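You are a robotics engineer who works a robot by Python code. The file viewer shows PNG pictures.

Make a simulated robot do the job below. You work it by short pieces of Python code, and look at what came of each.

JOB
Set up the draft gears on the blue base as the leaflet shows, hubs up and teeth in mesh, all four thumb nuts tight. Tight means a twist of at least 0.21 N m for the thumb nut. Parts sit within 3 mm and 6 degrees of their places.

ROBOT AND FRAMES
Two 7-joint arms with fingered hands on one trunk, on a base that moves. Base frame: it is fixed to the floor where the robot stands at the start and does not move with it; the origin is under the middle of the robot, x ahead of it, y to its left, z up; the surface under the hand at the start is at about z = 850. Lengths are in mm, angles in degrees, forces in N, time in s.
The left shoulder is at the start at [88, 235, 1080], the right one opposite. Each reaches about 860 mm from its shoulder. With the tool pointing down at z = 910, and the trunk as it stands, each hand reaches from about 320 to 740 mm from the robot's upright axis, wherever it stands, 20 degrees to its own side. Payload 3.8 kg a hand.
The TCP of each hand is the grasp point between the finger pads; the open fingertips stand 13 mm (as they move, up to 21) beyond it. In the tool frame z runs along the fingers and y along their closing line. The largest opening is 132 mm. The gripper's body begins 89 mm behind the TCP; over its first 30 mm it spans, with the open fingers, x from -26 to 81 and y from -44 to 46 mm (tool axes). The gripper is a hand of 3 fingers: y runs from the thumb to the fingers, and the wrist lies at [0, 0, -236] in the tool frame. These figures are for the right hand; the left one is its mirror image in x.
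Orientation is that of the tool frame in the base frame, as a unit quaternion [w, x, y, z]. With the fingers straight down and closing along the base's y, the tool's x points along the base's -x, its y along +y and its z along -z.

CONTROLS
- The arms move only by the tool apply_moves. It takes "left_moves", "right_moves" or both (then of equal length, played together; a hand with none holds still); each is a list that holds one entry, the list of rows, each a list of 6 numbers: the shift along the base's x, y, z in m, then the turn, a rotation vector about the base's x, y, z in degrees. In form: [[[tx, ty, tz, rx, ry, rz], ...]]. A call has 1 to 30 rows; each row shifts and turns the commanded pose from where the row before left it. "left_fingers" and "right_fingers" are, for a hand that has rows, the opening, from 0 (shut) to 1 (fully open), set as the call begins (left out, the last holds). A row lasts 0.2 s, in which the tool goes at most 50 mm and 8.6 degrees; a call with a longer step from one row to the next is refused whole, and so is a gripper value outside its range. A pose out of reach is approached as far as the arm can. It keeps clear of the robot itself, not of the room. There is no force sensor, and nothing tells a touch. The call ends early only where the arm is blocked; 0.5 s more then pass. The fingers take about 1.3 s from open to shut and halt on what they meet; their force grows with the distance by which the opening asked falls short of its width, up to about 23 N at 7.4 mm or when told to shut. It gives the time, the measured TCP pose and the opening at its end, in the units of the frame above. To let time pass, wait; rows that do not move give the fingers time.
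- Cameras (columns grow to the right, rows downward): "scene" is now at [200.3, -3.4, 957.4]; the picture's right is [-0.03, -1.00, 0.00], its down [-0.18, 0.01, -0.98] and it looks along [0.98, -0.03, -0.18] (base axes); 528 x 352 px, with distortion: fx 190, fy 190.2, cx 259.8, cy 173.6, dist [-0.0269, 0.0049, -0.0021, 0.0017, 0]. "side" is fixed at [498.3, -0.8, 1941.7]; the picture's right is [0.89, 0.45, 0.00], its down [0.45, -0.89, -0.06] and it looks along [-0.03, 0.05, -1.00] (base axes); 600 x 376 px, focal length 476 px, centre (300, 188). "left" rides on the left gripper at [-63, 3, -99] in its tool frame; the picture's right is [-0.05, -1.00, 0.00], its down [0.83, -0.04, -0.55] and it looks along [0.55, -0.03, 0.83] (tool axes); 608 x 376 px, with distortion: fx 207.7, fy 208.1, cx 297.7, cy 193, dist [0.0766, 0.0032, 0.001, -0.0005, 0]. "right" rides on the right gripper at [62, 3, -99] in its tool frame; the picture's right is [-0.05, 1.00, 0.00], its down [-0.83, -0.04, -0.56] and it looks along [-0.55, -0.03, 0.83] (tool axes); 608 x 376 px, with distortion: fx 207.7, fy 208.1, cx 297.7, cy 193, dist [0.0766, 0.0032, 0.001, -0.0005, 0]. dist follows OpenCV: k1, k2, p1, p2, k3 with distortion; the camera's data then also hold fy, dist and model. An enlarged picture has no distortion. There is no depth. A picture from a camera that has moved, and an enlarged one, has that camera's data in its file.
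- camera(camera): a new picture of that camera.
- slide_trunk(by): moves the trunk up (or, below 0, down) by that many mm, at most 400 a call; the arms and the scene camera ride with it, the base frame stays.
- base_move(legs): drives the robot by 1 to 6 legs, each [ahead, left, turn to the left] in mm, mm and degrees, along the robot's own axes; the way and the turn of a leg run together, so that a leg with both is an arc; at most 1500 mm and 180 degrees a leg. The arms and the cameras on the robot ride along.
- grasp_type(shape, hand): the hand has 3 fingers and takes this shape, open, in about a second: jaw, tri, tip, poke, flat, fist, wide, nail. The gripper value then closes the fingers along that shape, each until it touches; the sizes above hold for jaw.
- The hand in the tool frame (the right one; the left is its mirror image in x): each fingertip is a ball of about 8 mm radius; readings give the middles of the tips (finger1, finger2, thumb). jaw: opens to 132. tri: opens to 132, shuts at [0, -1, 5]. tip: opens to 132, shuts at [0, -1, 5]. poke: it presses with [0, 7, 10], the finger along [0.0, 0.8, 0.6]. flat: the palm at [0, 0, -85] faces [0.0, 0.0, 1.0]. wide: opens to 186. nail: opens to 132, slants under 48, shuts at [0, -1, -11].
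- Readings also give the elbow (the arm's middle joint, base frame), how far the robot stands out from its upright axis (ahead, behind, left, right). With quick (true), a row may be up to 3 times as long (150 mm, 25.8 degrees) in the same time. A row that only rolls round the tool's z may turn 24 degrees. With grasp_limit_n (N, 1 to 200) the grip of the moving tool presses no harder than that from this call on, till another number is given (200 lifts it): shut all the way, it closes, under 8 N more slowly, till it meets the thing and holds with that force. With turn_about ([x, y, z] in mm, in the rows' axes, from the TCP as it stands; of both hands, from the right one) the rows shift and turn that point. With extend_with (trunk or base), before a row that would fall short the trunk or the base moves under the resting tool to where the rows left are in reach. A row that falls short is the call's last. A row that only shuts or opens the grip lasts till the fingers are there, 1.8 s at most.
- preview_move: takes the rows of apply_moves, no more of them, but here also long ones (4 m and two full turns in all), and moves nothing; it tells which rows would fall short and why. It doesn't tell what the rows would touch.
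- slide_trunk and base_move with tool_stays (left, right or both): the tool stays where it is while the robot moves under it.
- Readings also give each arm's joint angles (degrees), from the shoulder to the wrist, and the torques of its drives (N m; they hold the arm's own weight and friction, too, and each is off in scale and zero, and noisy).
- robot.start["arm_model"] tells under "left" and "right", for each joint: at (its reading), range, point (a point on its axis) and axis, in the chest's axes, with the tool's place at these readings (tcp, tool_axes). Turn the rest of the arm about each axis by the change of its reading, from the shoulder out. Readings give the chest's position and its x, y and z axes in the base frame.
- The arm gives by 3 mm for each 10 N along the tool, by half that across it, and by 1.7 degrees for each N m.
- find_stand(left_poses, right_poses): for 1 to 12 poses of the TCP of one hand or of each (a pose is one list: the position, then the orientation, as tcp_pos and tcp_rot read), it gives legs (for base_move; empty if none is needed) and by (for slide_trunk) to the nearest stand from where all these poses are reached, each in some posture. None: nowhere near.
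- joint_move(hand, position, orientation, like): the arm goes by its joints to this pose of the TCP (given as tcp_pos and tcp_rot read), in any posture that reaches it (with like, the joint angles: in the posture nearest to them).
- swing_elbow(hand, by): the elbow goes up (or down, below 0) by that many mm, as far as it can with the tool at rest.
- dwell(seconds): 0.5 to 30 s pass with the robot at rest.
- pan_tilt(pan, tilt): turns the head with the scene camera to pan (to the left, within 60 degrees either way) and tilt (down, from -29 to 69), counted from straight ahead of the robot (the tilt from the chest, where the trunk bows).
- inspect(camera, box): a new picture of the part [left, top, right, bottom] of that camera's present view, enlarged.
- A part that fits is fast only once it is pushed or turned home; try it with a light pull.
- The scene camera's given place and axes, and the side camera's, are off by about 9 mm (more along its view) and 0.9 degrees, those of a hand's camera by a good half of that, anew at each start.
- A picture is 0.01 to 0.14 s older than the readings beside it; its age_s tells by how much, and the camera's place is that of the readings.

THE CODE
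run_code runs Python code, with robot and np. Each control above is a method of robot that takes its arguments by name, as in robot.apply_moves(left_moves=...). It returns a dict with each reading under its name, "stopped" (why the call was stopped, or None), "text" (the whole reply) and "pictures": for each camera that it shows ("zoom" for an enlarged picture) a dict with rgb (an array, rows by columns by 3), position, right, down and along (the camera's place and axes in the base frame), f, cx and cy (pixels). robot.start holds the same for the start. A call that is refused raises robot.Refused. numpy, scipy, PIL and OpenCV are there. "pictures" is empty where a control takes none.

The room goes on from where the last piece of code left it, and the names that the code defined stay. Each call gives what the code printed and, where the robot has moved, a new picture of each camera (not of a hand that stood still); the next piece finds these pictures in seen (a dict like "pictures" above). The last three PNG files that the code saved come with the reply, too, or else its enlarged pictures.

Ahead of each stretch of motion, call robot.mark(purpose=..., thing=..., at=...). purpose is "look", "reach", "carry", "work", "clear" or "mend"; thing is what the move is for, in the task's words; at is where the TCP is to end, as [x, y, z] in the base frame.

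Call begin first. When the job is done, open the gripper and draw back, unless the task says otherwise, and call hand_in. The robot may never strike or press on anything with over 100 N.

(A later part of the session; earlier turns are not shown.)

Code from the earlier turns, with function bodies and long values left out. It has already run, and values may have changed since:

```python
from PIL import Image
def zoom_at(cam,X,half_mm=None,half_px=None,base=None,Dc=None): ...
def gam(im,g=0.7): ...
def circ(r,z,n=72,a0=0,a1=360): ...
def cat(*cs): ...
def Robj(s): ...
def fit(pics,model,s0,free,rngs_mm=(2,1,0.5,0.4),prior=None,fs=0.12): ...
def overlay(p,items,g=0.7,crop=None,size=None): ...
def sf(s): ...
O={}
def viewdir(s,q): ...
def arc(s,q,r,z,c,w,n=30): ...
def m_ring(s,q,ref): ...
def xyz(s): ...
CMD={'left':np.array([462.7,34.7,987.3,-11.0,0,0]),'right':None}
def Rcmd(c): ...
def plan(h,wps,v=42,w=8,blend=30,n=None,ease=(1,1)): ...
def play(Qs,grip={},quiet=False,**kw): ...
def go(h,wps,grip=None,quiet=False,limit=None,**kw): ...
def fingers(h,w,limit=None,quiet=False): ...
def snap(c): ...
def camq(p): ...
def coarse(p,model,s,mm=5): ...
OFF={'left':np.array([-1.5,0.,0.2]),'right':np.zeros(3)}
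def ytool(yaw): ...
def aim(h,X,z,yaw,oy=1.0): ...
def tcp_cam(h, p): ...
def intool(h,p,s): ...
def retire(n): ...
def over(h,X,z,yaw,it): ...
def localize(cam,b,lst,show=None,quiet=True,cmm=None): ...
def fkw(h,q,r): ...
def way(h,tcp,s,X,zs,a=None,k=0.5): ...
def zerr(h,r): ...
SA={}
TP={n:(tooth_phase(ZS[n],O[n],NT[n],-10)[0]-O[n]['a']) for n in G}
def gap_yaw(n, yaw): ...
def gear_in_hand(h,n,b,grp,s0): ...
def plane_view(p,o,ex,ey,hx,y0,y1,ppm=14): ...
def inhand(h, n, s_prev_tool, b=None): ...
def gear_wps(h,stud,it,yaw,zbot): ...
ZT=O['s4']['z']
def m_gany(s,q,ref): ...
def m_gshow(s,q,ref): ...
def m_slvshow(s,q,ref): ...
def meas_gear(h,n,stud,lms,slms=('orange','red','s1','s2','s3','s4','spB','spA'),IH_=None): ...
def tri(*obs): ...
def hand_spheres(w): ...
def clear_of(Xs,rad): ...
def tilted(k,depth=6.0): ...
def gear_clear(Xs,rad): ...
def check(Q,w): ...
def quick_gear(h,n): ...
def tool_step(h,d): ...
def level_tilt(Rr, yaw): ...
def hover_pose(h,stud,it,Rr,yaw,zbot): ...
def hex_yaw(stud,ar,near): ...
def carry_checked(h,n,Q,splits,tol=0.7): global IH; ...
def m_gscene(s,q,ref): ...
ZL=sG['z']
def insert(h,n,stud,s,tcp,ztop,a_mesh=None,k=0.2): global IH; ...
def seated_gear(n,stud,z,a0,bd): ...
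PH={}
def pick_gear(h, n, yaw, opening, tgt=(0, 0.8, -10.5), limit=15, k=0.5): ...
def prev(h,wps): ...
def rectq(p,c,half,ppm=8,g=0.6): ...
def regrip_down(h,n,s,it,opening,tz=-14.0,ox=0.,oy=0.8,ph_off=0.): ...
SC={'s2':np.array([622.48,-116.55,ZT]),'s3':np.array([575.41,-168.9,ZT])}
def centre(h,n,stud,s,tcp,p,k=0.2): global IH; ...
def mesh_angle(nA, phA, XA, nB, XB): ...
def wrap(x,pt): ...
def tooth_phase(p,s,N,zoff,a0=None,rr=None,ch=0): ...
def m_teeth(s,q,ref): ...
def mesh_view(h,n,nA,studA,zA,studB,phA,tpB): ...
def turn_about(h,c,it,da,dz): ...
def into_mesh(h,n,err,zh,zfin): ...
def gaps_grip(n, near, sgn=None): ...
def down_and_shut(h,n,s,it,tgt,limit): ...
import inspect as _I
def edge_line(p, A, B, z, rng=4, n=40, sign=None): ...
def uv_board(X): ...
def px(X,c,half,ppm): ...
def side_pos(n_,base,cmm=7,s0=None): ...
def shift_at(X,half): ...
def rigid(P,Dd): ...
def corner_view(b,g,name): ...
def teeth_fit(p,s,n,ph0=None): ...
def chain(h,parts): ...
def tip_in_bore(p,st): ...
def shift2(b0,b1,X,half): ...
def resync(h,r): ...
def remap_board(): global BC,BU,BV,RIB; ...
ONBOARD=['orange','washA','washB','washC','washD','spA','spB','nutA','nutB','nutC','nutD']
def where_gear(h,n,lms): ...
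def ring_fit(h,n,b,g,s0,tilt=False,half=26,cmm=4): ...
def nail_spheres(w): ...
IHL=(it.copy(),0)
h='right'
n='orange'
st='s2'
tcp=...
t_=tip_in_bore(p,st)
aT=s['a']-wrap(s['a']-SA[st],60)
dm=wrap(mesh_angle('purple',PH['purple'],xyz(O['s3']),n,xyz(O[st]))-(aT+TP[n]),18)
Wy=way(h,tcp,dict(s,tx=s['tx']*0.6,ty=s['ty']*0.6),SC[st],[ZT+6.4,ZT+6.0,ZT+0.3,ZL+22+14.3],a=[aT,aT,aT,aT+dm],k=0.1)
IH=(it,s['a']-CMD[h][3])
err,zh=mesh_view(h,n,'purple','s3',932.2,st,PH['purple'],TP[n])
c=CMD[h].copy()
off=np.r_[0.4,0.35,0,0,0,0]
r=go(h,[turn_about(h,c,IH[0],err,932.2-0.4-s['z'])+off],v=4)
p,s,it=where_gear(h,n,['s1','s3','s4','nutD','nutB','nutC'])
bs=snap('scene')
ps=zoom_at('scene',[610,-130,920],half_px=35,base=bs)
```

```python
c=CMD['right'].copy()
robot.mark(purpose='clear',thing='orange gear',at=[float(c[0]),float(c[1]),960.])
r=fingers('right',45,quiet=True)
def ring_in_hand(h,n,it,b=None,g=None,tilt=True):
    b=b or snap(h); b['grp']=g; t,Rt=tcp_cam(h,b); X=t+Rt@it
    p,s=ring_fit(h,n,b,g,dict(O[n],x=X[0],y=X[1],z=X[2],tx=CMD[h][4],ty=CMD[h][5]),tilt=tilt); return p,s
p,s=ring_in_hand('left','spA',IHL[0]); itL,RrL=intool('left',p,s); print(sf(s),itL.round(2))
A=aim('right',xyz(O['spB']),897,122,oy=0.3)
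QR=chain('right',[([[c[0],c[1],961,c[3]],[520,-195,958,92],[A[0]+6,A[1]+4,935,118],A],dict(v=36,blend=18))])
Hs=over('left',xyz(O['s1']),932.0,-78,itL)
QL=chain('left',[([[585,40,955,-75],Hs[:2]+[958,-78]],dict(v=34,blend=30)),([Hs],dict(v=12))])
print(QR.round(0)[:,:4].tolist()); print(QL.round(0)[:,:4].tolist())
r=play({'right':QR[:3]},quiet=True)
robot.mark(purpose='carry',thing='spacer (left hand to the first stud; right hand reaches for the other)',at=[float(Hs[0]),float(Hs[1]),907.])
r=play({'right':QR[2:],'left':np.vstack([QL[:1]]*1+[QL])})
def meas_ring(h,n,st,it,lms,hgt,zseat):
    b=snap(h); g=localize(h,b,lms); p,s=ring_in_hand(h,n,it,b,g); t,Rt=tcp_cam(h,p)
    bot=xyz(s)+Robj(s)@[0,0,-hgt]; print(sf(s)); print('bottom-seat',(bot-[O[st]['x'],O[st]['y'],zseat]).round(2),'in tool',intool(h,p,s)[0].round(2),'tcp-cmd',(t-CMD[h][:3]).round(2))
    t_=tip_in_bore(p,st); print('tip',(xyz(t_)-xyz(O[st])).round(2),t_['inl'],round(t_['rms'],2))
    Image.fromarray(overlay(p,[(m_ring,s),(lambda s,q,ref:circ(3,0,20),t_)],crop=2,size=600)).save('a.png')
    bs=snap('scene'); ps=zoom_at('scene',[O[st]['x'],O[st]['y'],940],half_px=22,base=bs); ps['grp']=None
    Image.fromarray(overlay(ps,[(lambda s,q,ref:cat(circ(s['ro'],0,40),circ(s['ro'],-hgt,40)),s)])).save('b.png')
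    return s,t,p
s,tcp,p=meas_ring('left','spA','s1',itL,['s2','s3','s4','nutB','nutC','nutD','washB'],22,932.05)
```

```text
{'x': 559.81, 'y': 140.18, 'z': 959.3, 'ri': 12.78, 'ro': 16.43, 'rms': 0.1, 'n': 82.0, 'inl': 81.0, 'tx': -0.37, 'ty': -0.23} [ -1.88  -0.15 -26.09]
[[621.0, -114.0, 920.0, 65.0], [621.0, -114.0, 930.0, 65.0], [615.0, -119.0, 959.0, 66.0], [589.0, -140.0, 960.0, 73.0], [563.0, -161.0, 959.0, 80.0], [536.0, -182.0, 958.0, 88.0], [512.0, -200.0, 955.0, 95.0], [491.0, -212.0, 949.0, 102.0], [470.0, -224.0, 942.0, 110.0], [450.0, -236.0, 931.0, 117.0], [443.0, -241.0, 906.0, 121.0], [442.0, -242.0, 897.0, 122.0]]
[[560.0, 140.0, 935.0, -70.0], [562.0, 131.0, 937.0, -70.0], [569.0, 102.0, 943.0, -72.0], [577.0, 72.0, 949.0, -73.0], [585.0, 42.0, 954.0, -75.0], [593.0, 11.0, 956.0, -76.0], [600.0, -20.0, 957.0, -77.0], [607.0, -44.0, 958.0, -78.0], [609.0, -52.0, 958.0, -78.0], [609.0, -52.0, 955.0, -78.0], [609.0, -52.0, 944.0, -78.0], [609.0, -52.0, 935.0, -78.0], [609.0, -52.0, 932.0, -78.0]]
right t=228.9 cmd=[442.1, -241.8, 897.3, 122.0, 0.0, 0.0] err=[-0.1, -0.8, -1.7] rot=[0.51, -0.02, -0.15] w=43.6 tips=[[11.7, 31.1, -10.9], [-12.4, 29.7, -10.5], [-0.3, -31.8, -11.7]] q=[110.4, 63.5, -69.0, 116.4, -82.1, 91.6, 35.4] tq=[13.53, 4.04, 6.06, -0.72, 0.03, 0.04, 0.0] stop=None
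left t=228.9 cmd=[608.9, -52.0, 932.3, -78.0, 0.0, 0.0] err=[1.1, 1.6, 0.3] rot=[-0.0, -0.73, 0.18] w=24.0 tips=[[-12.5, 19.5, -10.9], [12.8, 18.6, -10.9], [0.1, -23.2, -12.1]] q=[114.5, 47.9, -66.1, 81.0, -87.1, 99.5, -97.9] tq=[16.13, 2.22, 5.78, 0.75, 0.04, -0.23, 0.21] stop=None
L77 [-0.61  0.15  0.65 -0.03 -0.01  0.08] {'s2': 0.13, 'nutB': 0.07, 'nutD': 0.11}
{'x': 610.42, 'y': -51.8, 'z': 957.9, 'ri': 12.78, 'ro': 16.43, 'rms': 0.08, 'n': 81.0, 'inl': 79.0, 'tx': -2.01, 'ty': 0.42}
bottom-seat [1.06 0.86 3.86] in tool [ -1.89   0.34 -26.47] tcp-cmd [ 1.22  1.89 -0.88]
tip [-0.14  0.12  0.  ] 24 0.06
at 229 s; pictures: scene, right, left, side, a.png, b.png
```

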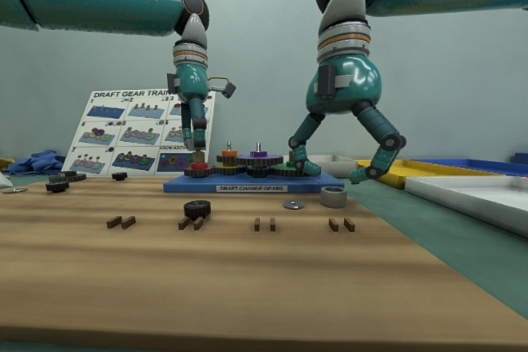

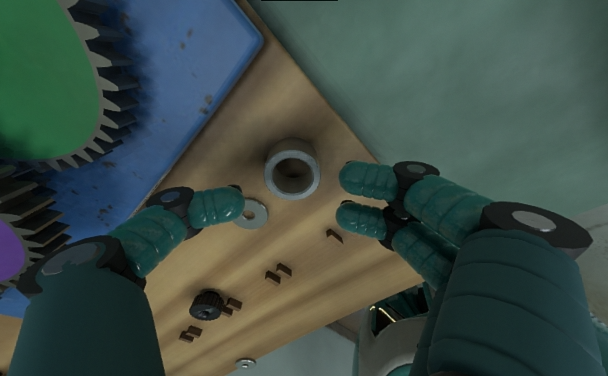

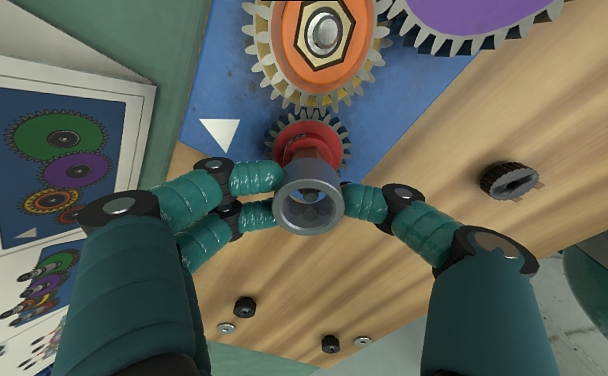

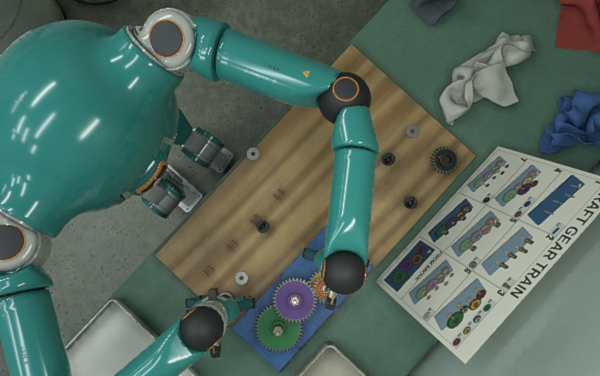

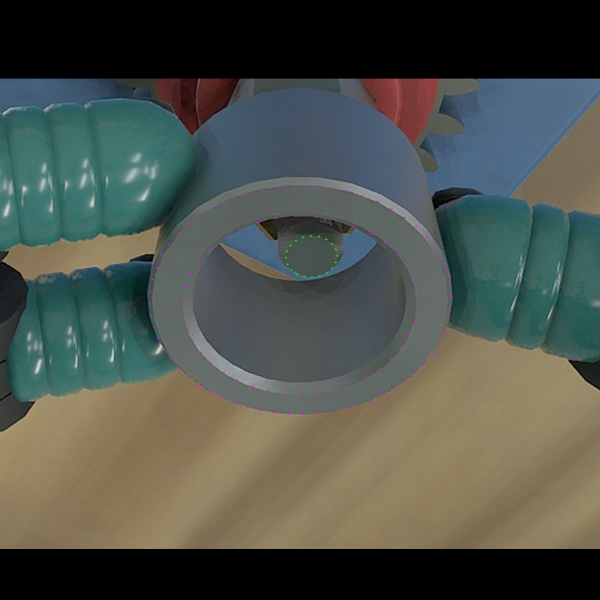

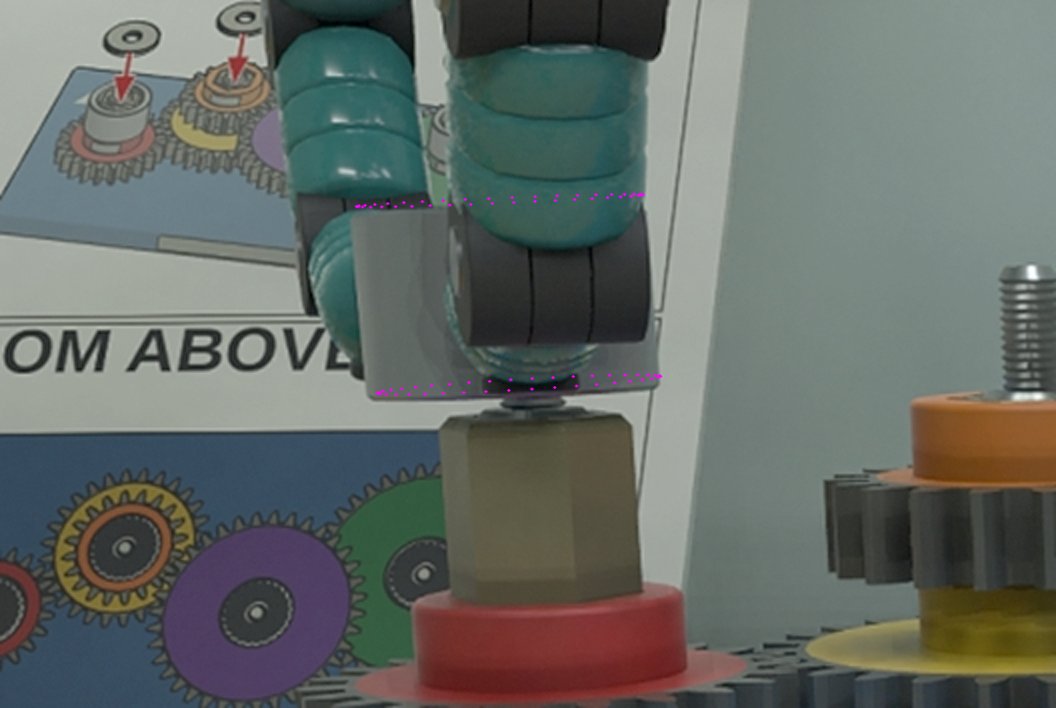

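```python
def along_ray(p,s,dz):
    q=camq(p); d=xyz(s)-q['position']; X=xyz(s)+d*dz/d[2]; return dict(s,x=X[0],y=X[1],z=X[2])
h='left'; s2_=dict(along_ray(p,s,-0.85),tx=-1.1,ty=0.3); itL=intool(h,p,s2_)[0]; print(sf(s2_),itL)
Wy=way(h,tcp,s2_,SC['s1'],[955.5,949,932.2-0.3],k=0.1)
b=snap('right'); pR,sR=ring_fit('right','spB',b,None,O['spB']); sR=along_ray(pR,sR,-0.6); itR,_=intool('right',pR,sR); print(sf(sR),itR.round(2),xyz(O['spB']).round(2))
c=CMD['right'].copy(); X=0.5*(c[:3]+Rcmd(c)@itR)+0.5*(xyz(O['spB'])-OFF['right']); G_=list(X[:2]-0.3*ytool(c[3])[:2])+[862.8,c[3]]
robot.mark(purpose='carry',thing='spacer onto the first stud',at=[float(v) for v in Wy[2][:3]])
QL=plan(h,Wy[:2],v=3.5,blend=0.5); QR=plan('right',[G_],v=11,n=len(QL))
r=play({'left':QL,'right':QR}); print('z err',zerr(h,r)); assert zerr(h,r)<2.2
b=snap('right'); pR,sR=ring_fit('right','spB',b,None,O['spB']); sR=along_ray(pR,sR,-0.6); itR,_=intool('right',pR,sR); print('right down',itR.round(2))
r=go(h,Wy[2:],v=6); print('z err',zerr(h,r))
b=snap(h); g=localize(h,b,['s2','s3','nutB','nutC','nutD']); p,s=ring_in_hand(h,'spA',itL,b,g); s=along_ray(p,s,-0.85); print(sf(s),intool(h,p,s)[0].round(2))
bs=snap('scene'); ps=zoom_at('scene',[610,-70,925],half_px=25,base=bs); Image.fromarray(gam(ps['rgb'],0.6)).resize((1056,704),Image.LANCZOS).save('b.png')
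```

```text
{'x': 610.2, 'y': -51.14, 'z': 957.05, 'ri': 12.78, 'ro': 16.43, 'rms': 0.08, 'n': 81.0, 'inl': 79.0, 'tx': -1.1, 'ty': 0.3} [ -1.20125386   0.25008882 -25.62160626]
{'x': 441.87, 'y': -242.37, 'z': 886.4, 'ri': 12.81, 'ro': 16.39, 'rms': 0.1, 'n': 95.0, 'inl': 90.0, 'tx': 0.0, 'ty': 0.0} [-0.01 -0.55  9.95] [ 442.12 -242.24  886.08]
left t=230.4 cmd=[608.3, -53.9, 924.2, -78.0, 1.1, -0.3] err=[-0.1, 1.2, -1.1] rot=[0.15, -0.71, 0.17] w=24.0 tips=[[-12.5, 19.5, -10.9], [12.8, 18.6, -10.9], [0.1, -23.2, -12.1]] q=[114.2, 47.2, -66.9, 81.2, -88.0, 99.5, -97.3] tq=[16.07, 2.43, 5.55, -0.38, 0.07, 0.21, 0.14] stop=None
right t=230.4 cmd=[442.4, -241.5, 862.8, 122.0, 0.0, 0.0] err=[0.3, -1.0, -1.1] rot=[0.26, -0.01, -0.15] w=43.6 tips=[[11.7, 31.1, -10.9], [-12.4, 29.7, -10.5], [-0.3, -31.8, -11.7]] q=[106.9, 62.5, -70.7, 116.9, -86.3, 89.0, 35.8] tq=[12.73, 4.45, 5.78, 0.09, -0.07, -0.1, 0.02] stop=None
z err -0.8198126140806152
right down [ -0.25   0.18 -23.91]
left t=231.5 cmd=[608.3, -53.9, 907.1, -78.0, 1.1, -0.3] err=[1.2, 1.0, 0.8] rot=[0.06, -0.64, 0.01] w=24.0 tips=[[-12.5, 19.5, -10.9], [12.8, 18.6, -10.9], [0.1, -23.2, -12.1]] q=[112.7, 47.0, -67.4, 81.7, -89.0, 98.1, -97.2] tq=[15.69, 2.84, 4.91, 0.51, 0.06, -0.09, 0.18] stop=None
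z err 1.0801873859192483
L78 [ 0.62  0.28  0.06 -0.11 -0.03  0.05] {'s2': 0.09, 'nutB': 0.05, 'nutD': 0.07}
{'x': 609.13, 'y': -53.02, 'z': 932.74, 'ri': 12.78, 'ro': 16.43, 'rms': 0.07, 'n': 76.0, 'inl': 73.0, 'tx': -1.2, 'ty': 0.48} [ -1.29   0.28 -25.77]
at 231 s; pictures: scene, right, left, side, b.png
```

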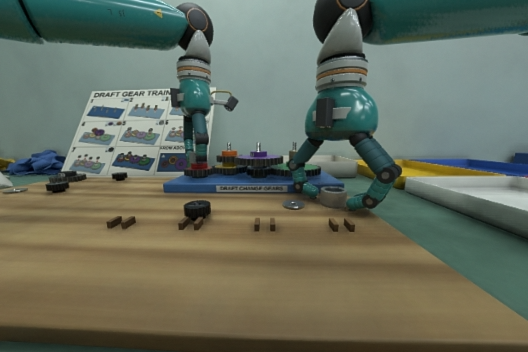

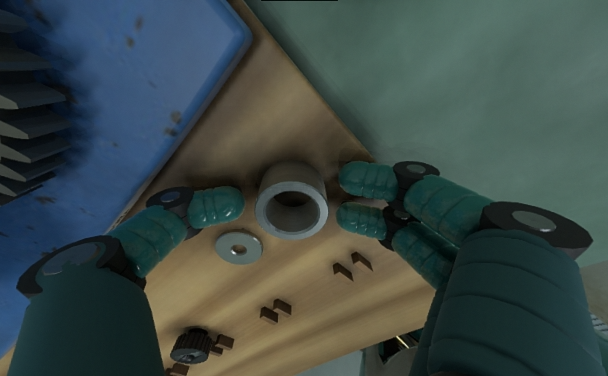

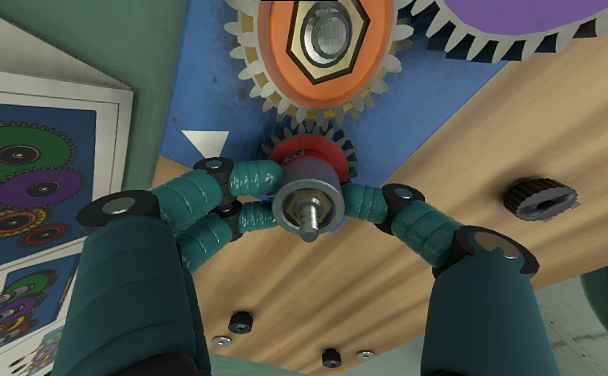

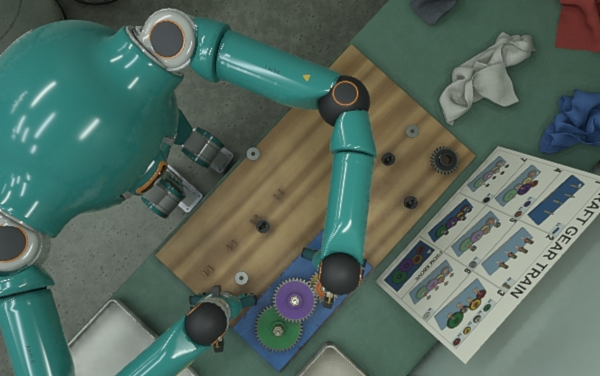

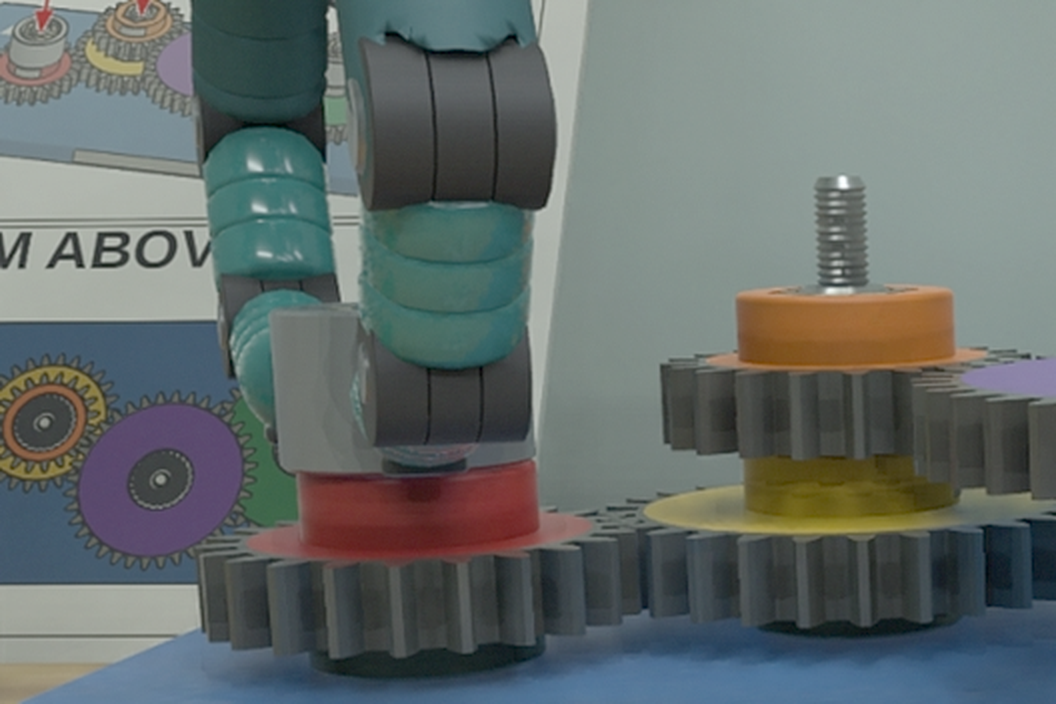

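```python
cl=CMD['left'].copy(); cr=CMD['right'].copy()
robot.mark(purpose='reach',thing='second spacer (left hand lets go of the first)',at=[float(v) for v in cr[:3]])
r=play({'left':np.array([cl,cl+[0,0,-0.4,0,0,0]]+[cl+[0,0,-0.4,0,0,0]]*3),'right':np.array([cr]*5)},{'left':44,'right':0},grasp_limit_n=14)
pR,sR=ring_in_hand('right','spB',itR); sR=along_ray(pR,sR,-0.6); itR,_=intool('right',pR,sR); print(sf(sR),itR.round(2))
assert 20<r['right_width']<32 and r['left_width']>38
retire('spB'); ONBOARD.remove('spB'); cl=CMD['left'].copy()
A=aim('left',xyz(O['washA']),885,-62,oy=0.3)
QL=chain('left',[([[cl[0],cl[1],957,cl[3]],[622,90,955,-72],[A[0]-2,A[1]-15,925,-63],A],dict(v=40,blend=18))])
Hs=over('right',xyz(O['s4']),933.5,97,itR)
QR=chain('right',[([[cr[0],cr[1],900,cr[3]],[500,-241,955,108],Hs[:2]+[959,97]],dict(v=30,blend=25)),([Hs],dict(v=12))])
print(QL.round(0)[:,:4].tolist()); print(QR.round(0)[:,:4].tolist())
robot.mark(purpose='carry',thing='second spacer (left hand reaches for a washer)',at=[float(Hs[0]),float(Hs[1]),909.])
r=play({'left':QL,'right':QR},{'left':41})
s,tcp,p=meas_ring('right','spB','s4',itR,['s1','s2','s3','washC','nutD','nutB','nutC'],22,932.05)
```

```text
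left t=233.2 cmd=[608.3, -53.9, 906.7, -78.0, 1.1, -0.3] err=[1.3, 1.0, 1.3] rot=[0.06, -0.64, 0.01] w=42.2 tips=[[-11.5, 30.5, -10.8], [12.1, 29.3, -10.2], [0.1, -31.4, -11.7]] q=[112.7, 47.0, -67.4, 81.7, -89.0, 98.1, -97.2] tq=[16.06, 2.66, 5.51, 0.57, 0.13, -0.14, 0.17] stop=None
right t=233.2 cmd=[442.4, -241.5, 862.8, 122.0, 0.0, 0.0] err=[0.2, -1.1, -1.0] rot=[0.41, 0.03, -0.15] w=25.9 tips=[[12.2, 20.1, -10.9], [-11.7, 19.8, -11.0], [0.3, -23.4, -12.8]] q=[106.9, 62.5, -70.7, 116.9, -86.3, 89.0, 35.8] tq=[13.12, 3.92, 5.99, -0.16, 0.01, -0.02, -0.01] stop=None
{'x': 441.81, 'y': -242.32, 'z': 886.58, 'ri': 12.81, 'ro': 16.39, 'rms': 0.08, 'n': 85.0, 'inl': 83.0, 'tx': 0.3, 'ty': -2.08} [  0.     0.17 -24.93]
[[608.0, -54.0, 907.0, -78.0], [608.0, -54.0, 919.0, -78.0], [609.0, -47.0, 954.0, -78.0], [613.0, -8.0, 956.0, -76.0], [616.0, 32.0, 956.0, -74.0], [620.0, 72.0, 955.0, -73.0], [625.0, 111.0, 952.0, -71.0], [629.0, 150.0, 945.0, -69.0], [634.0, 189.0, 938.0, -67.0], [639.0, 228.0, 932.0, -65.0], [644.0, 266.0, 922.0, -63.0], [646.0, 281.0, 895.0, -62.0], [646.0, 285.0, 885.0, -62.0]]
[[442.0, -242.0, 863.0, 122.0], [442.0, -242.0, 872.0, 122.0], [447.0, -242.0, 899.0, 121.0], [465.0, -241.0, 922.0, 116.0], [487.0, -241.0, 942.0, 111.0], [513.0, -241.0, 955.0, 106.0], [542.0, -240.0, 957.0, 102.0], [565.0, -239.0, 959.0, 98.0], [573.0, -239.0, 959.0, 97.0], [573.0, -239.0, 956.0, 97.0], [573.0, -239.0, 945.0, 97.0], [573.0, -239.0, 937.0, 97.0], [573.0, -239.0, 934.0, 97.0]]
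left t=236.1 cmd=[646.0, 284.6, 885.3, -62.0, 0.0, 0.0] err=[-1.8, 2.5, -2.3] rot=[0.53, -0.45, -0.16] w=41.3 tips=[[-11.9, 28.7, -11.5], [11.3, 28.9, -8.6], [-0.1, -29.7, -12.1]] q=[94.7, 87.4, -63.3, 85.0, -83.8, 90.6, -120.0] tq=[10.5, 5.63, 5.58, 0.03, 0.07, -0.21, 0.19] stop=None
right t=236.1 cmd=[573.0, -239.1, 933.8, 97.0, 0.0, 0.0] err=[0.3, 0.4, -1.3] rot=[0.09, -0.08, 0.06] w=25.6 tips=[[12.2, 20.1, -10.9], [-11.7, 19.8, -11.0], [-0.5, -22.9, -11.8]] q=[117.0, 49.0, -70.1, 80.5, -83.7, 97.2, 40.2] tq=[16.44, 3.93, 5.8, -0.14, -0.04, -0.09, -0.01] stop=None
R79 [-0.34  0.22  0.28 -0.13 -0.04 -0.02] {'s1': 0.15, 's2': 0.04, 's3': 0.08, 'nutD': 0.04, 'nutC': 0.02}
{'x': 573.36, 'y': -239.19, 'z': 957.91, 'ri': 12.81, 'ro': 16.39, 'rms': 0.08, 'n': 83.0, 'inl': 81.0, 'tx': -0.58, 'ty': -0.77}
bottom-seat [0.48 0.   3.87] in tool [  0.36  -0.23 -25.14] tcp-cmd [ 0.06  0.27 -1.03]
tip [ 0.34 -0.03  0.  ] 30 0.03
at 236 s; pictures: scene, right, left, side, a.png, b.png
```

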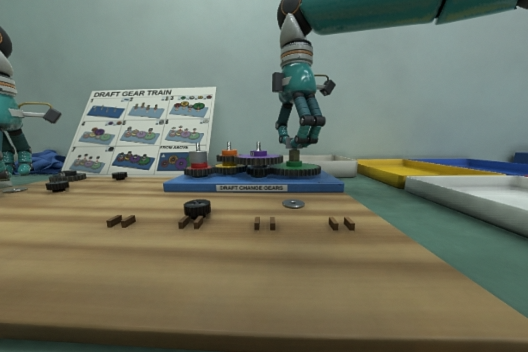

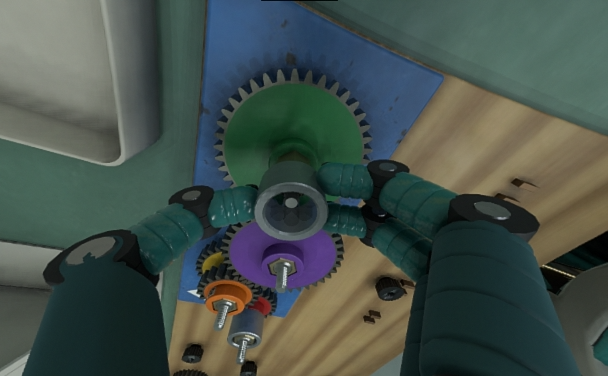

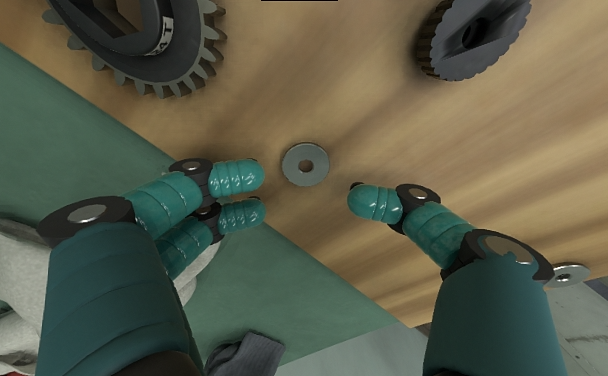

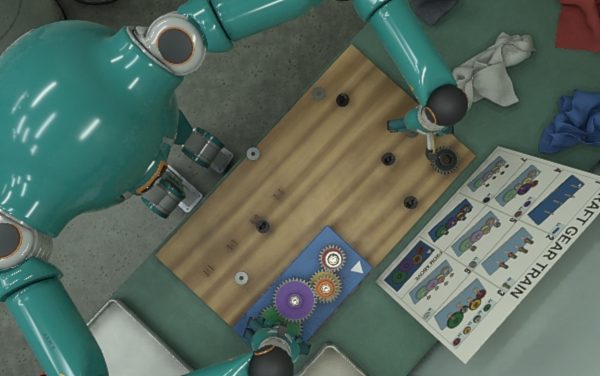

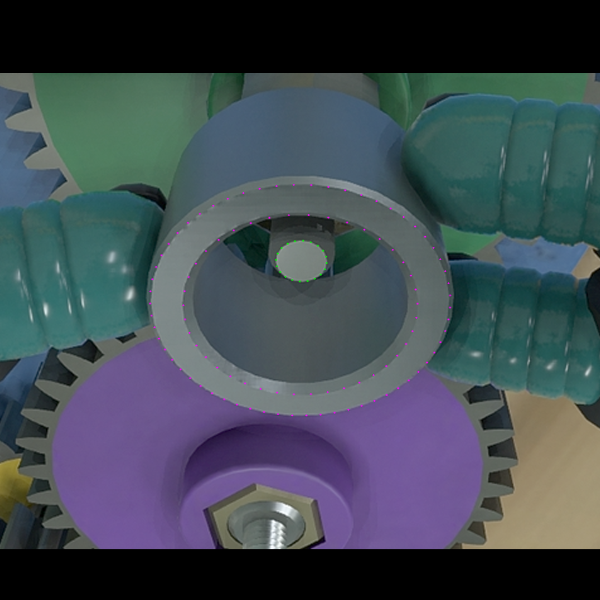

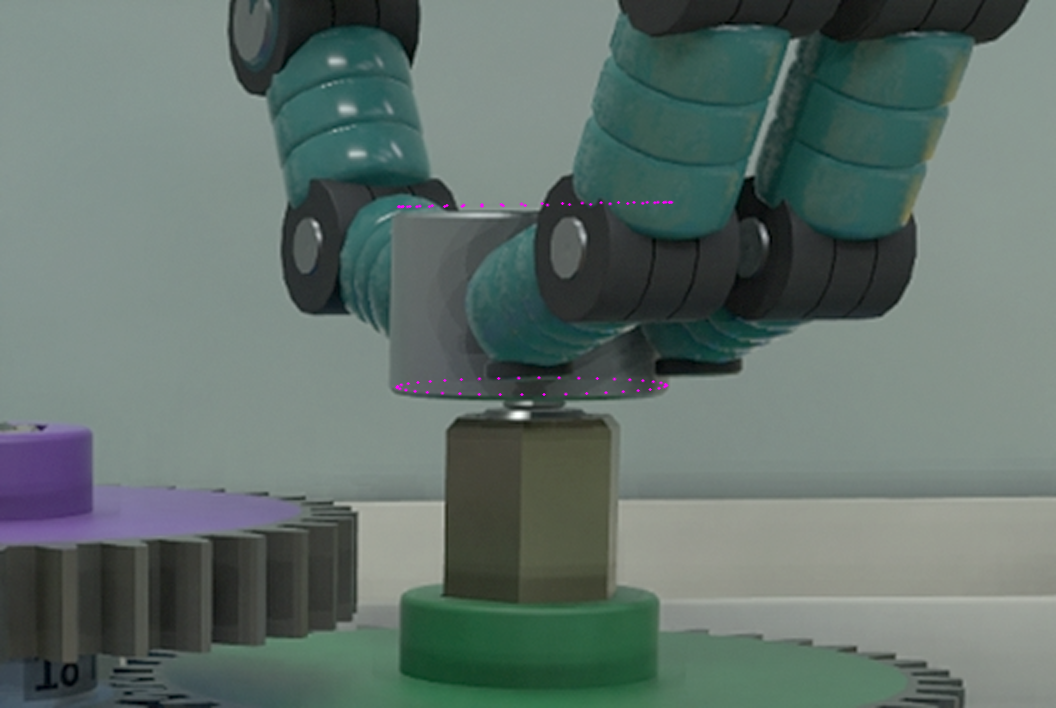

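```python
h='right'; s2_=dict(along_ray(p,s,-0.8),tx=-0.3,ty=-0.4); itR=intool(h,p,s2_)[0]
Wy=way(h,tcp,s2_,SC['s4']+[0.3,0,0],[955.5,949,932.2-0.6],k=0.1)
for k in ('washA','washB','washC','washD'): O[k].update(ri=5.05,ro=14.45)
b=snap('left'); pL,sL=ring_fit('left','washA',b,None,O['washA']); itL,_=intool('left',pL,sL); print(sf(sL),itL.round(2),xyz(O['washA']).round(2))
Image.fromarray(overlay(pL,[(m_ring,sL)],crop=1.5,size=500)).save('a.png')
c=CMD['left'].copy(); X=0.5*(c[:3]+Rcmd(c)@itL)+0.5*(xyz(O['washA'])-OFF['left']); print(X); G_=list(X[:2]-0.3*ytool(c[3])[:2])+[860.5,c[3]]
robot.mark(purpose='carry',thing='spacer onto the fourth stud',at=[float(v) for v in Wy[2][:3]])
QR=plan(h,Wy[:2],v=3.5,blend=0.5); QL=plan('left',[G_],v=10,n=len(QR))
r=play({'left':QL,'right':QR}); print('z err',zerr(h,r)); assert zerr(h,r)<2.2
b=snap('left'); pL,sL=ring_fit('left','washA',b,None,O['washA']); itL,_=intool('left',pL,sL); print('left down',sf(sL),itL.round(2))
r=go(h,Wy[2:],v=6); print('z err',zerr(h,r))
b=snap(h); g=localize(h,b,['s1','s2','s3','nutB','nutC','nutD']); p,s=ring_in_hand(h,'spB',itR,b,g); s=along_ray(p,s,-0.8); print(sf(s),intool(h,p,s)[0].round(2))
bs=snap('scene'); ps=zoom_at('scene',[573,-225,925],half_px=25,base=bs); Image.fromarray(gam(ps['rgb'],0.6)).resize((1056,704),Image.LANCZOS).save('b.png')
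```

```text
{'x': 645.6, 'y': 285.34, 'z': 867.27, 'ri': 5.05, 'ro': 14.45, 'rms': 0.11, 'n': 94.0, 'inl': 84.0, 'tx': 0.0, 'ty': 0.0} [-2.55 -0.29 15.9 ] [646.39 285.13 868.04]
[646.62447478 283.46520359 868.86814067]
left t=237.5 cmd=[646.4, 283.3, 860.5, -62.0, 0.0, 0.0] err=[-0.6, 0.3, -1.0] rot=[0.53, -0.45, -0.16] w=41.3 tips=[[-11.9, 28.7, -11.5], [11.3, 28.9, -8.6], [-0.1, -29.7, -12.1]] q=[92.3, 86.4, -63.9, 85.0, -84.8, 87.6, -119.8] tq=[10.71, 5.95, 5.97, -0.17, 0.18, 0.02, 0.24] stop=None
right t=237.5 cmd=[572.9, -239.9, 925.6, 97.0, 0.3, 0.4] err=[-0.1, -1.4, 0.2] rot=[-0.01, 0.11, 0.06] w=25.5 tips=[[12.2, 20.1, -10.9], [-11.7, 19.8, -11.0], [-0.5, -22.9, -11.8]] q=[116.4, 48.8, -70.3, 80.1, -83.8, 96.9, 39.8] tq=[16.85, 4.83, 5.85, -0.69, -0.25, -0.1, -0.01] stop=None
z err 0.4849853085528821
left down {'x': 646.41, 'y': 284.64, 'z': 868.5, 'ri': 5.05, 'ro': 14.45, 'rms': 0.09, 'n': 100.0, 'inl': 94.0, 'tx': 0.0, 'ty': 0.0} [-0.14 -0.82 -8.88]
right t=238.8 cmd=[572.9, -239.9, 908.2, 97.0, 0.3, 0.4] err=[-0.2, -0.5, 0.7] rot=[0.08, 0.03, -0.03] w=25.3 tips=[[12.2, 20.1, -10.9], [-11.7, 19.8, -11.0], [-0.5, -22.9, -11.8]] q=[114.8, 48.8, -70.8, 81.0, -84.8, 95.3, 40.1] tq=[16.35, 3.98, 5.72, -0.21, 0.03, 0.04, -0.04] stop=None
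z err 0.9849853085529958
R80 [-0.84  0.12  0.05 -0.02 -0.02  0.03] {'s3': 0.02, 'nutD': 0.01}
{'x': 573.34, 'y': -239.8, 'z': 932.17, 'ri': 12.81, 'ro': 16.39, 'rms': 0.07, 'n': 79.0, 'inl': 76.0, 'tx': -0.49, 'ty': -0.26} [ -0.29  -0.33 -24.36]
at 239 s; pictures: scene, right, left, side, a.png, b.png
```

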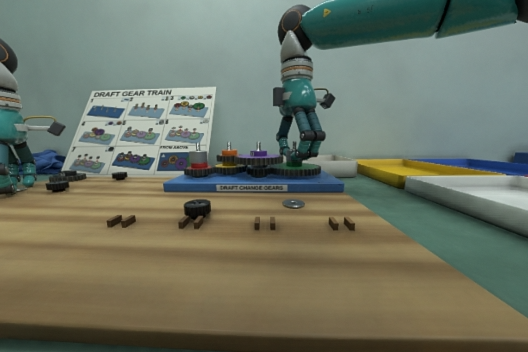

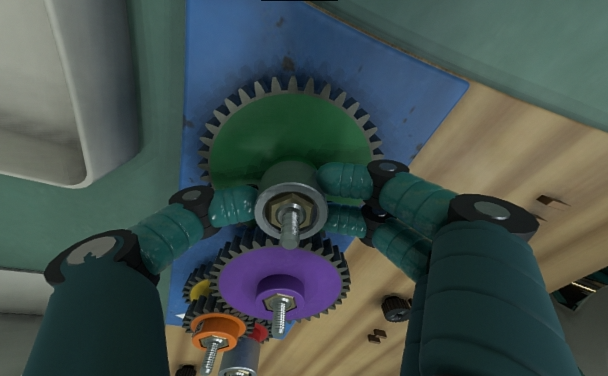

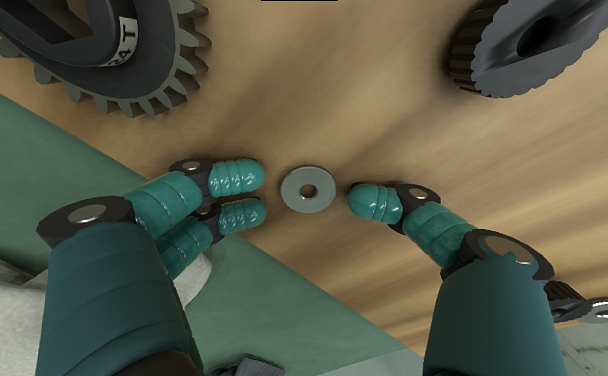

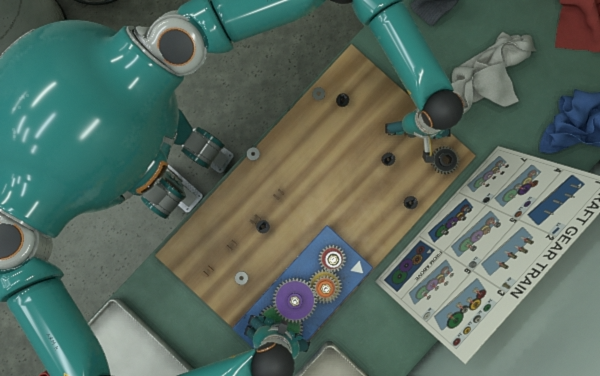

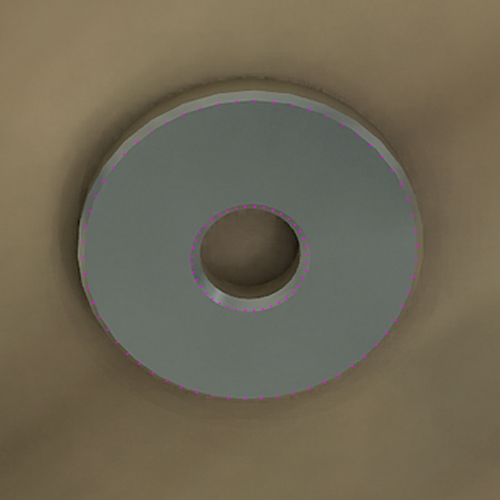

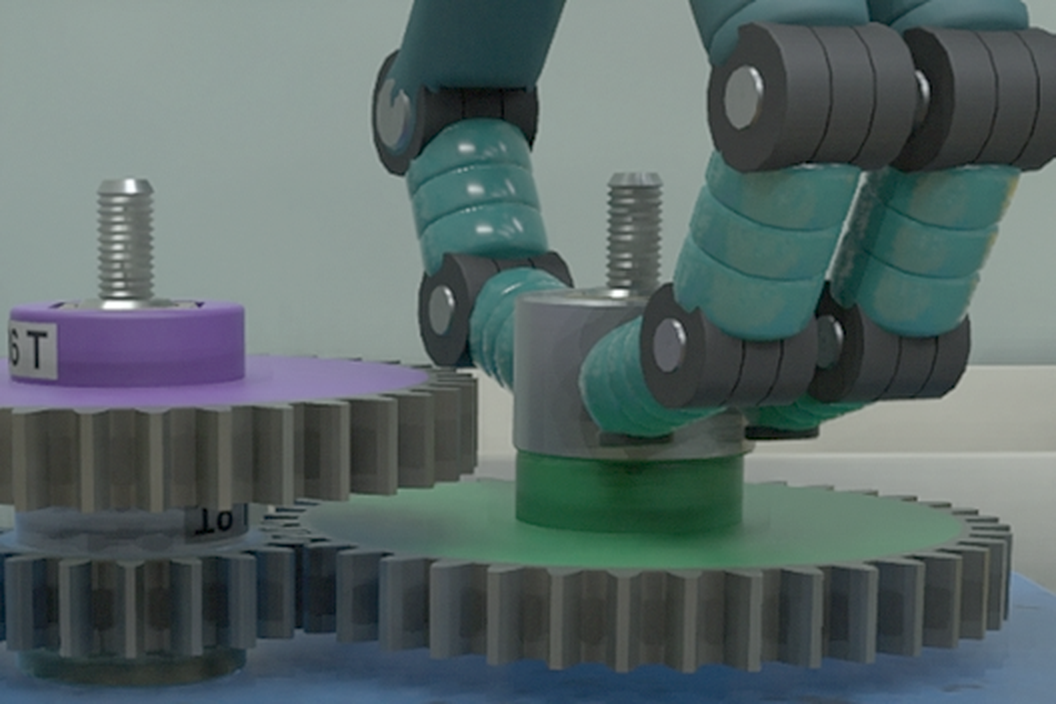

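```python
cl=CMD['left'].copy(); cr=CMD['right'].copy()
robot.mark(purpose='reach',thing='washer (right hand lets go of the spacer)',at=[float(v) for v in cl[:3]])
r=play({'left':np.array([cl,cl]),'right':np.array([cr,cr])},{'left':0,'right':44},grasp_limit_n=5)
pL,sL=ring_in_hand('left','washA',itL); itL,_=intool('left',pL,sL); print(sf(sL),itL.round(2))
Image.fromarray(overlay(pL,[(m_ring,sL)],crop=2.2,size=800)).save('a.png')
```

```text
left t=240.3 cmd=[646.4, 283.3, 860.5, -62.0, 0.0, 0.0] err=[-0.8, 0.2, -0.7] rot=[0.53, -0.45, -0.16] w=19.4 tips=[[-11.9, 15.5, -10.8], [12.4, 15.9, -9.8], [0.1, -21.6, -12.5]] q=[92.3, 86.5, -63.9, 85.0, -84.8, 87.6, -119.8] tq=[11.14, 5.48, 5.23, 0.06, 0.0, -0.12, 0.16] stop=None
right t=240.3 cmd=[572.9, -239.9, 908.2, 97.0, 0.3, 0.4] err=[-0.3, -0.5, 0.6] rot=[0.08, 0.03, -0.03] w=42.7 tips=[[12.0, 30.6, -11.5], [-12.2, 29.1, -10.8], [-0.2, -31.1, -12.1]] q=[114.7, 48.8, -70.8, 81.0, -84.8, 95.3, 40.1] tq=[16.78, 4.68, 5.95, -0.2, 0.02, -0.01, -0.01] stop=None
{'x': 646.85, 'y': 282.94, 'z': 871.15, 'ri': 5.05, 'ro': 14.45, 'rms': 0.07, 'n': 82.0, 'inl': 74.0, 'tx': -1.94, 'ty': -2.0} [ -1.82  -0.93 -11.15]
at 240 s; pictures: scene, right, left, side, a.png
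```

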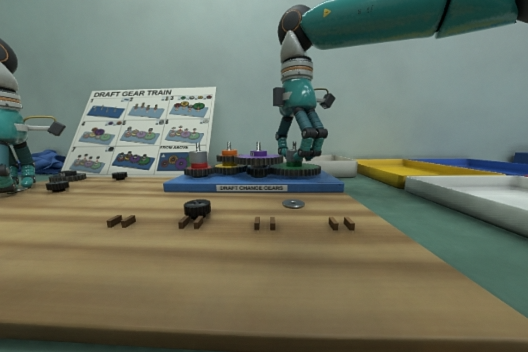

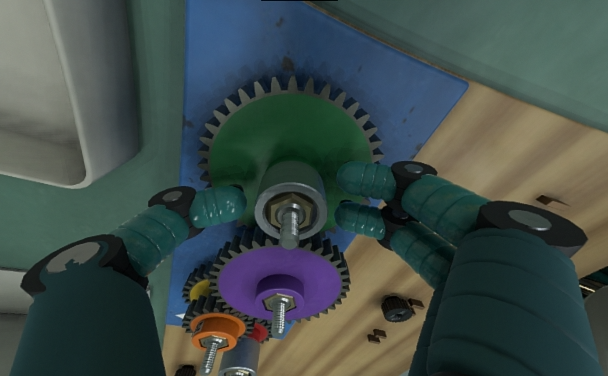

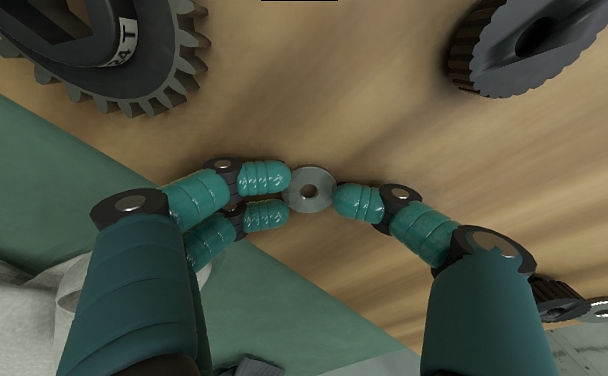

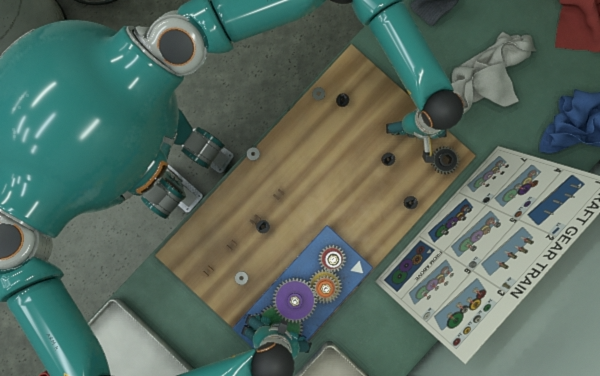

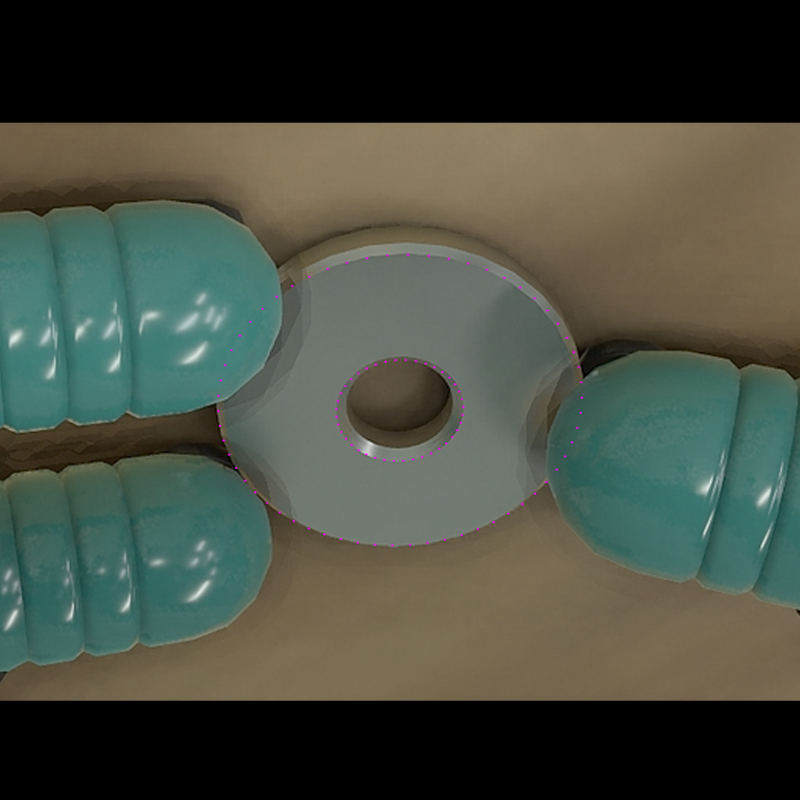

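```python
def m_wash(s,q,ref):
    d=viewdir(ref,q); bb=np.degrees(np.arctan2(d[1],d[0]))
    return cat(arc(15,-0.55,bb+70,bb+290,50),arc(4.5,-0.55,bb-70,bb+70,14),arc(4.5,-3.45,bb+130,bb+230,10),arc(15,-3.45,bb-55,bb+55,20))
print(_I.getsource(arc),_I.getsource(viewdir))
def wash_fit(h,it,b=None,g=None,zsd=0.6,n='washA'):
    b=b or snap(h); b['grp']=g; t,Rt=tcp_cam(h,b); X=t+Rt@it
    p=zoom_at(h,X,half_mm=26,base=b); p['grp']=g; s=coarse(p,m_ring,dict(O[n],x=X[0],y=X[1],z=X[2],tx=0.,ty=0.),4)
    s=fit([p],m_wash,s,['x','y','z'],(0.5,0.3,0.25),prior={'z':(X[2],zsd)}); return p,s
pL,sL=wash_fit('left',np.array([-0.3,-0.9,-8.9])); itL,_=intool('left',pL,sL); print(sf(sL),itL.round(2))
Image.fromarray(overlay(pL,[(m_wash,sL)],crop=1.6,size=600)).save('a.png')
retire('washA'); ONBOARD.remove('washA')
robot.mark(purpose='carry',thing='washer',at=[609.,-53.,928.])
r=play({'left':np.array([cl,cl+[0,0,8,0,0,0],cl+[0,0,16,0,0,0]]),'right':np.array([cr,cr+[0,0,14,0,0,0],cr+[0,0,48,0,0,0]])})
pL,sL=wash_fit('left',itL); itL,_=intool('left',pL,sL); print(sf(sL),itL.round(2))
Image.fromarray(overlay(pL,[(m_wash,sL)],crop=1.6,size=600)).save('b.png')
```

```text
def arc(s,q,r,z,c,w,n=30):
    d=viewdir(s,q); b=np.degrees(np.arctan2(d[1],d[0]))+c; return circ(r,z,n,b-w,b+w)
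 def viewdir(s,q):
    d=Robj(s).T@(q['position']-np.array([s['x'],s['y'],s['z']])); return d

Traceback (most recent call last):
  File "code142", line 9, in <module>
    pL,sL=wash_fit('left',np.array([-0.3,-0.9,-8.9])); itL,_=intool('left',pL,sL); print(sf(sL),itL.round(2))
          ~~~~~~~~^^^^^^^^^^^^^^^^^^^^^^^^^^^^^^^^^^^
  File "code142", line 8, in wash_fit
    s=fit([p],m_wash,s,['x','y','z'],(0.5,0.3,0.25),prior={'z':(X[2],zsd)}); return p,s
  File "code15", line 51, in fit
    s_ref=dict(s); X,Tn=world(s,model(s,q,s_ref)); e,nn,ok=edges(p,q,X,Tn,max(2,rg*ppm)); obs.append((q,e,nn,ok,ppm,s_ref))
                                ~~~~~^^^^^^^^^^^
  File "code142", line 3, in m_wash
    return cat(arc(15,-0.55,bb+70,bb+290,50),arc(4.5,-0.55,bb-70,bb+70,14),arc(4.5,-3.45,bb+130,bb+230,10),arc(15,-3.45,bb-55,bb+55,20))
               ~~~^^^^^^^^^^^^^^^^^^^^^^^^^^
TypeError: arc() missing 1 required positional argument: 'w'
at 240 s; pictures: 1360_zoom.png
```

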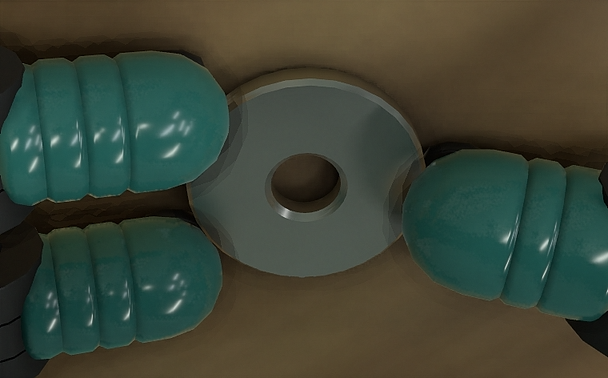

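```python
def m_wash(s,q,ref):
    return cat(arc(ref,q,15,-0.55,180,110,50),arc(ref,q,4.5,-0.55,0,70,14),arc(ref,q,4.5,-3.45,180,45,10),arc(ref,q,15,-3.45,0,55,20))
pL,sL=wash_fit('left',np.array([-0.3,-0.9,-8.9])); itL,_=intool('left',pL,sL); print(sf(sL),itL.round(2))
Image.fromarray(overlay(pL,[(m_wash,sL)],crop=1.6,size=600)).save('a.png')
retire('washA'); ONBOARD.remove('washA')
robot.mark(purpose='carry',thing='washer',at=[609.,-53.,928.])
r=play({'left':np.array([cl,cl+[0,0,8,0,0,0],cl+[0,0,16,0,0,0]]),'right':np.array([cr,cr+[0,0,14,0,0,0],cr+[0,0,48,0,0,0]])})
pL,sL=wash_fit('left',itL); itL,_=intool('left',pL,sL); print(sf(sL),itL.round(2))
Image.fromarray(overlay(pL,[(m_wash,sL)],crop=1.6,size=600)).save('b.png')
```

```text
{'x': 645.78, 'y': 284.6, 'z': 868.1, 'ri': 5.05, 'ro': 14.45, 'rms': 0.08, 'n': 72.0, 'inl': 71.0, 'tx': 0.0, 'ty': 0.0} [ 0.13 -1.14 -8.1 ]
left t=241.2 cmd=[646.4, 283.3, 876.5, -62.0, 0.0, 0.0] err=[0.9, 1.5, -0.4] rot=[0.53, -0.45, -0.16] w=18.1 tips=[[-11.7, 16.4, -10.3], [12.4, 15.9, -9.8], [0.3, -22.4, -10.7]] q=[93.8, 86.6, -63.2, 84.6, -84.4, 89.8, -119.9] tq=[11.4, 5.23, 5.89, -0.3, 0.1, -0.02, 0.09] stop=None
right t=241.2 cmd=[572.9, -239.9, 956.2, 97.0, 0.3, 0.4] err=[1.0, -0.4, 0.6] rot=[0.08, 0.03, -0.03] w=42.7 tips=[[12.0, 30.6, -11.5], [-12.2, 29.1, -10.8], [-0.2, -31.1, -12.1]] q=[119.0, 48.9, -69.1, 78.5, -82.2, 100.0, 39.3] tq=[16.99, 3.77, 5.82, -0.54, 0.0, 0.09, -0.04] stop=None
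{'x': 647.6, 'y': 284.44, 'z': 882.06, 'ri': 5.05, 'ro': 14.45, 'rms': 0.11, 'n': 76.0, 'inl': 74.0, 'tx': 0.0, 'ty': 0.0} [-0.5  -1.02 -8.24]
at 241 s; pictures: scene, right, left, side, a.png, b.png
```

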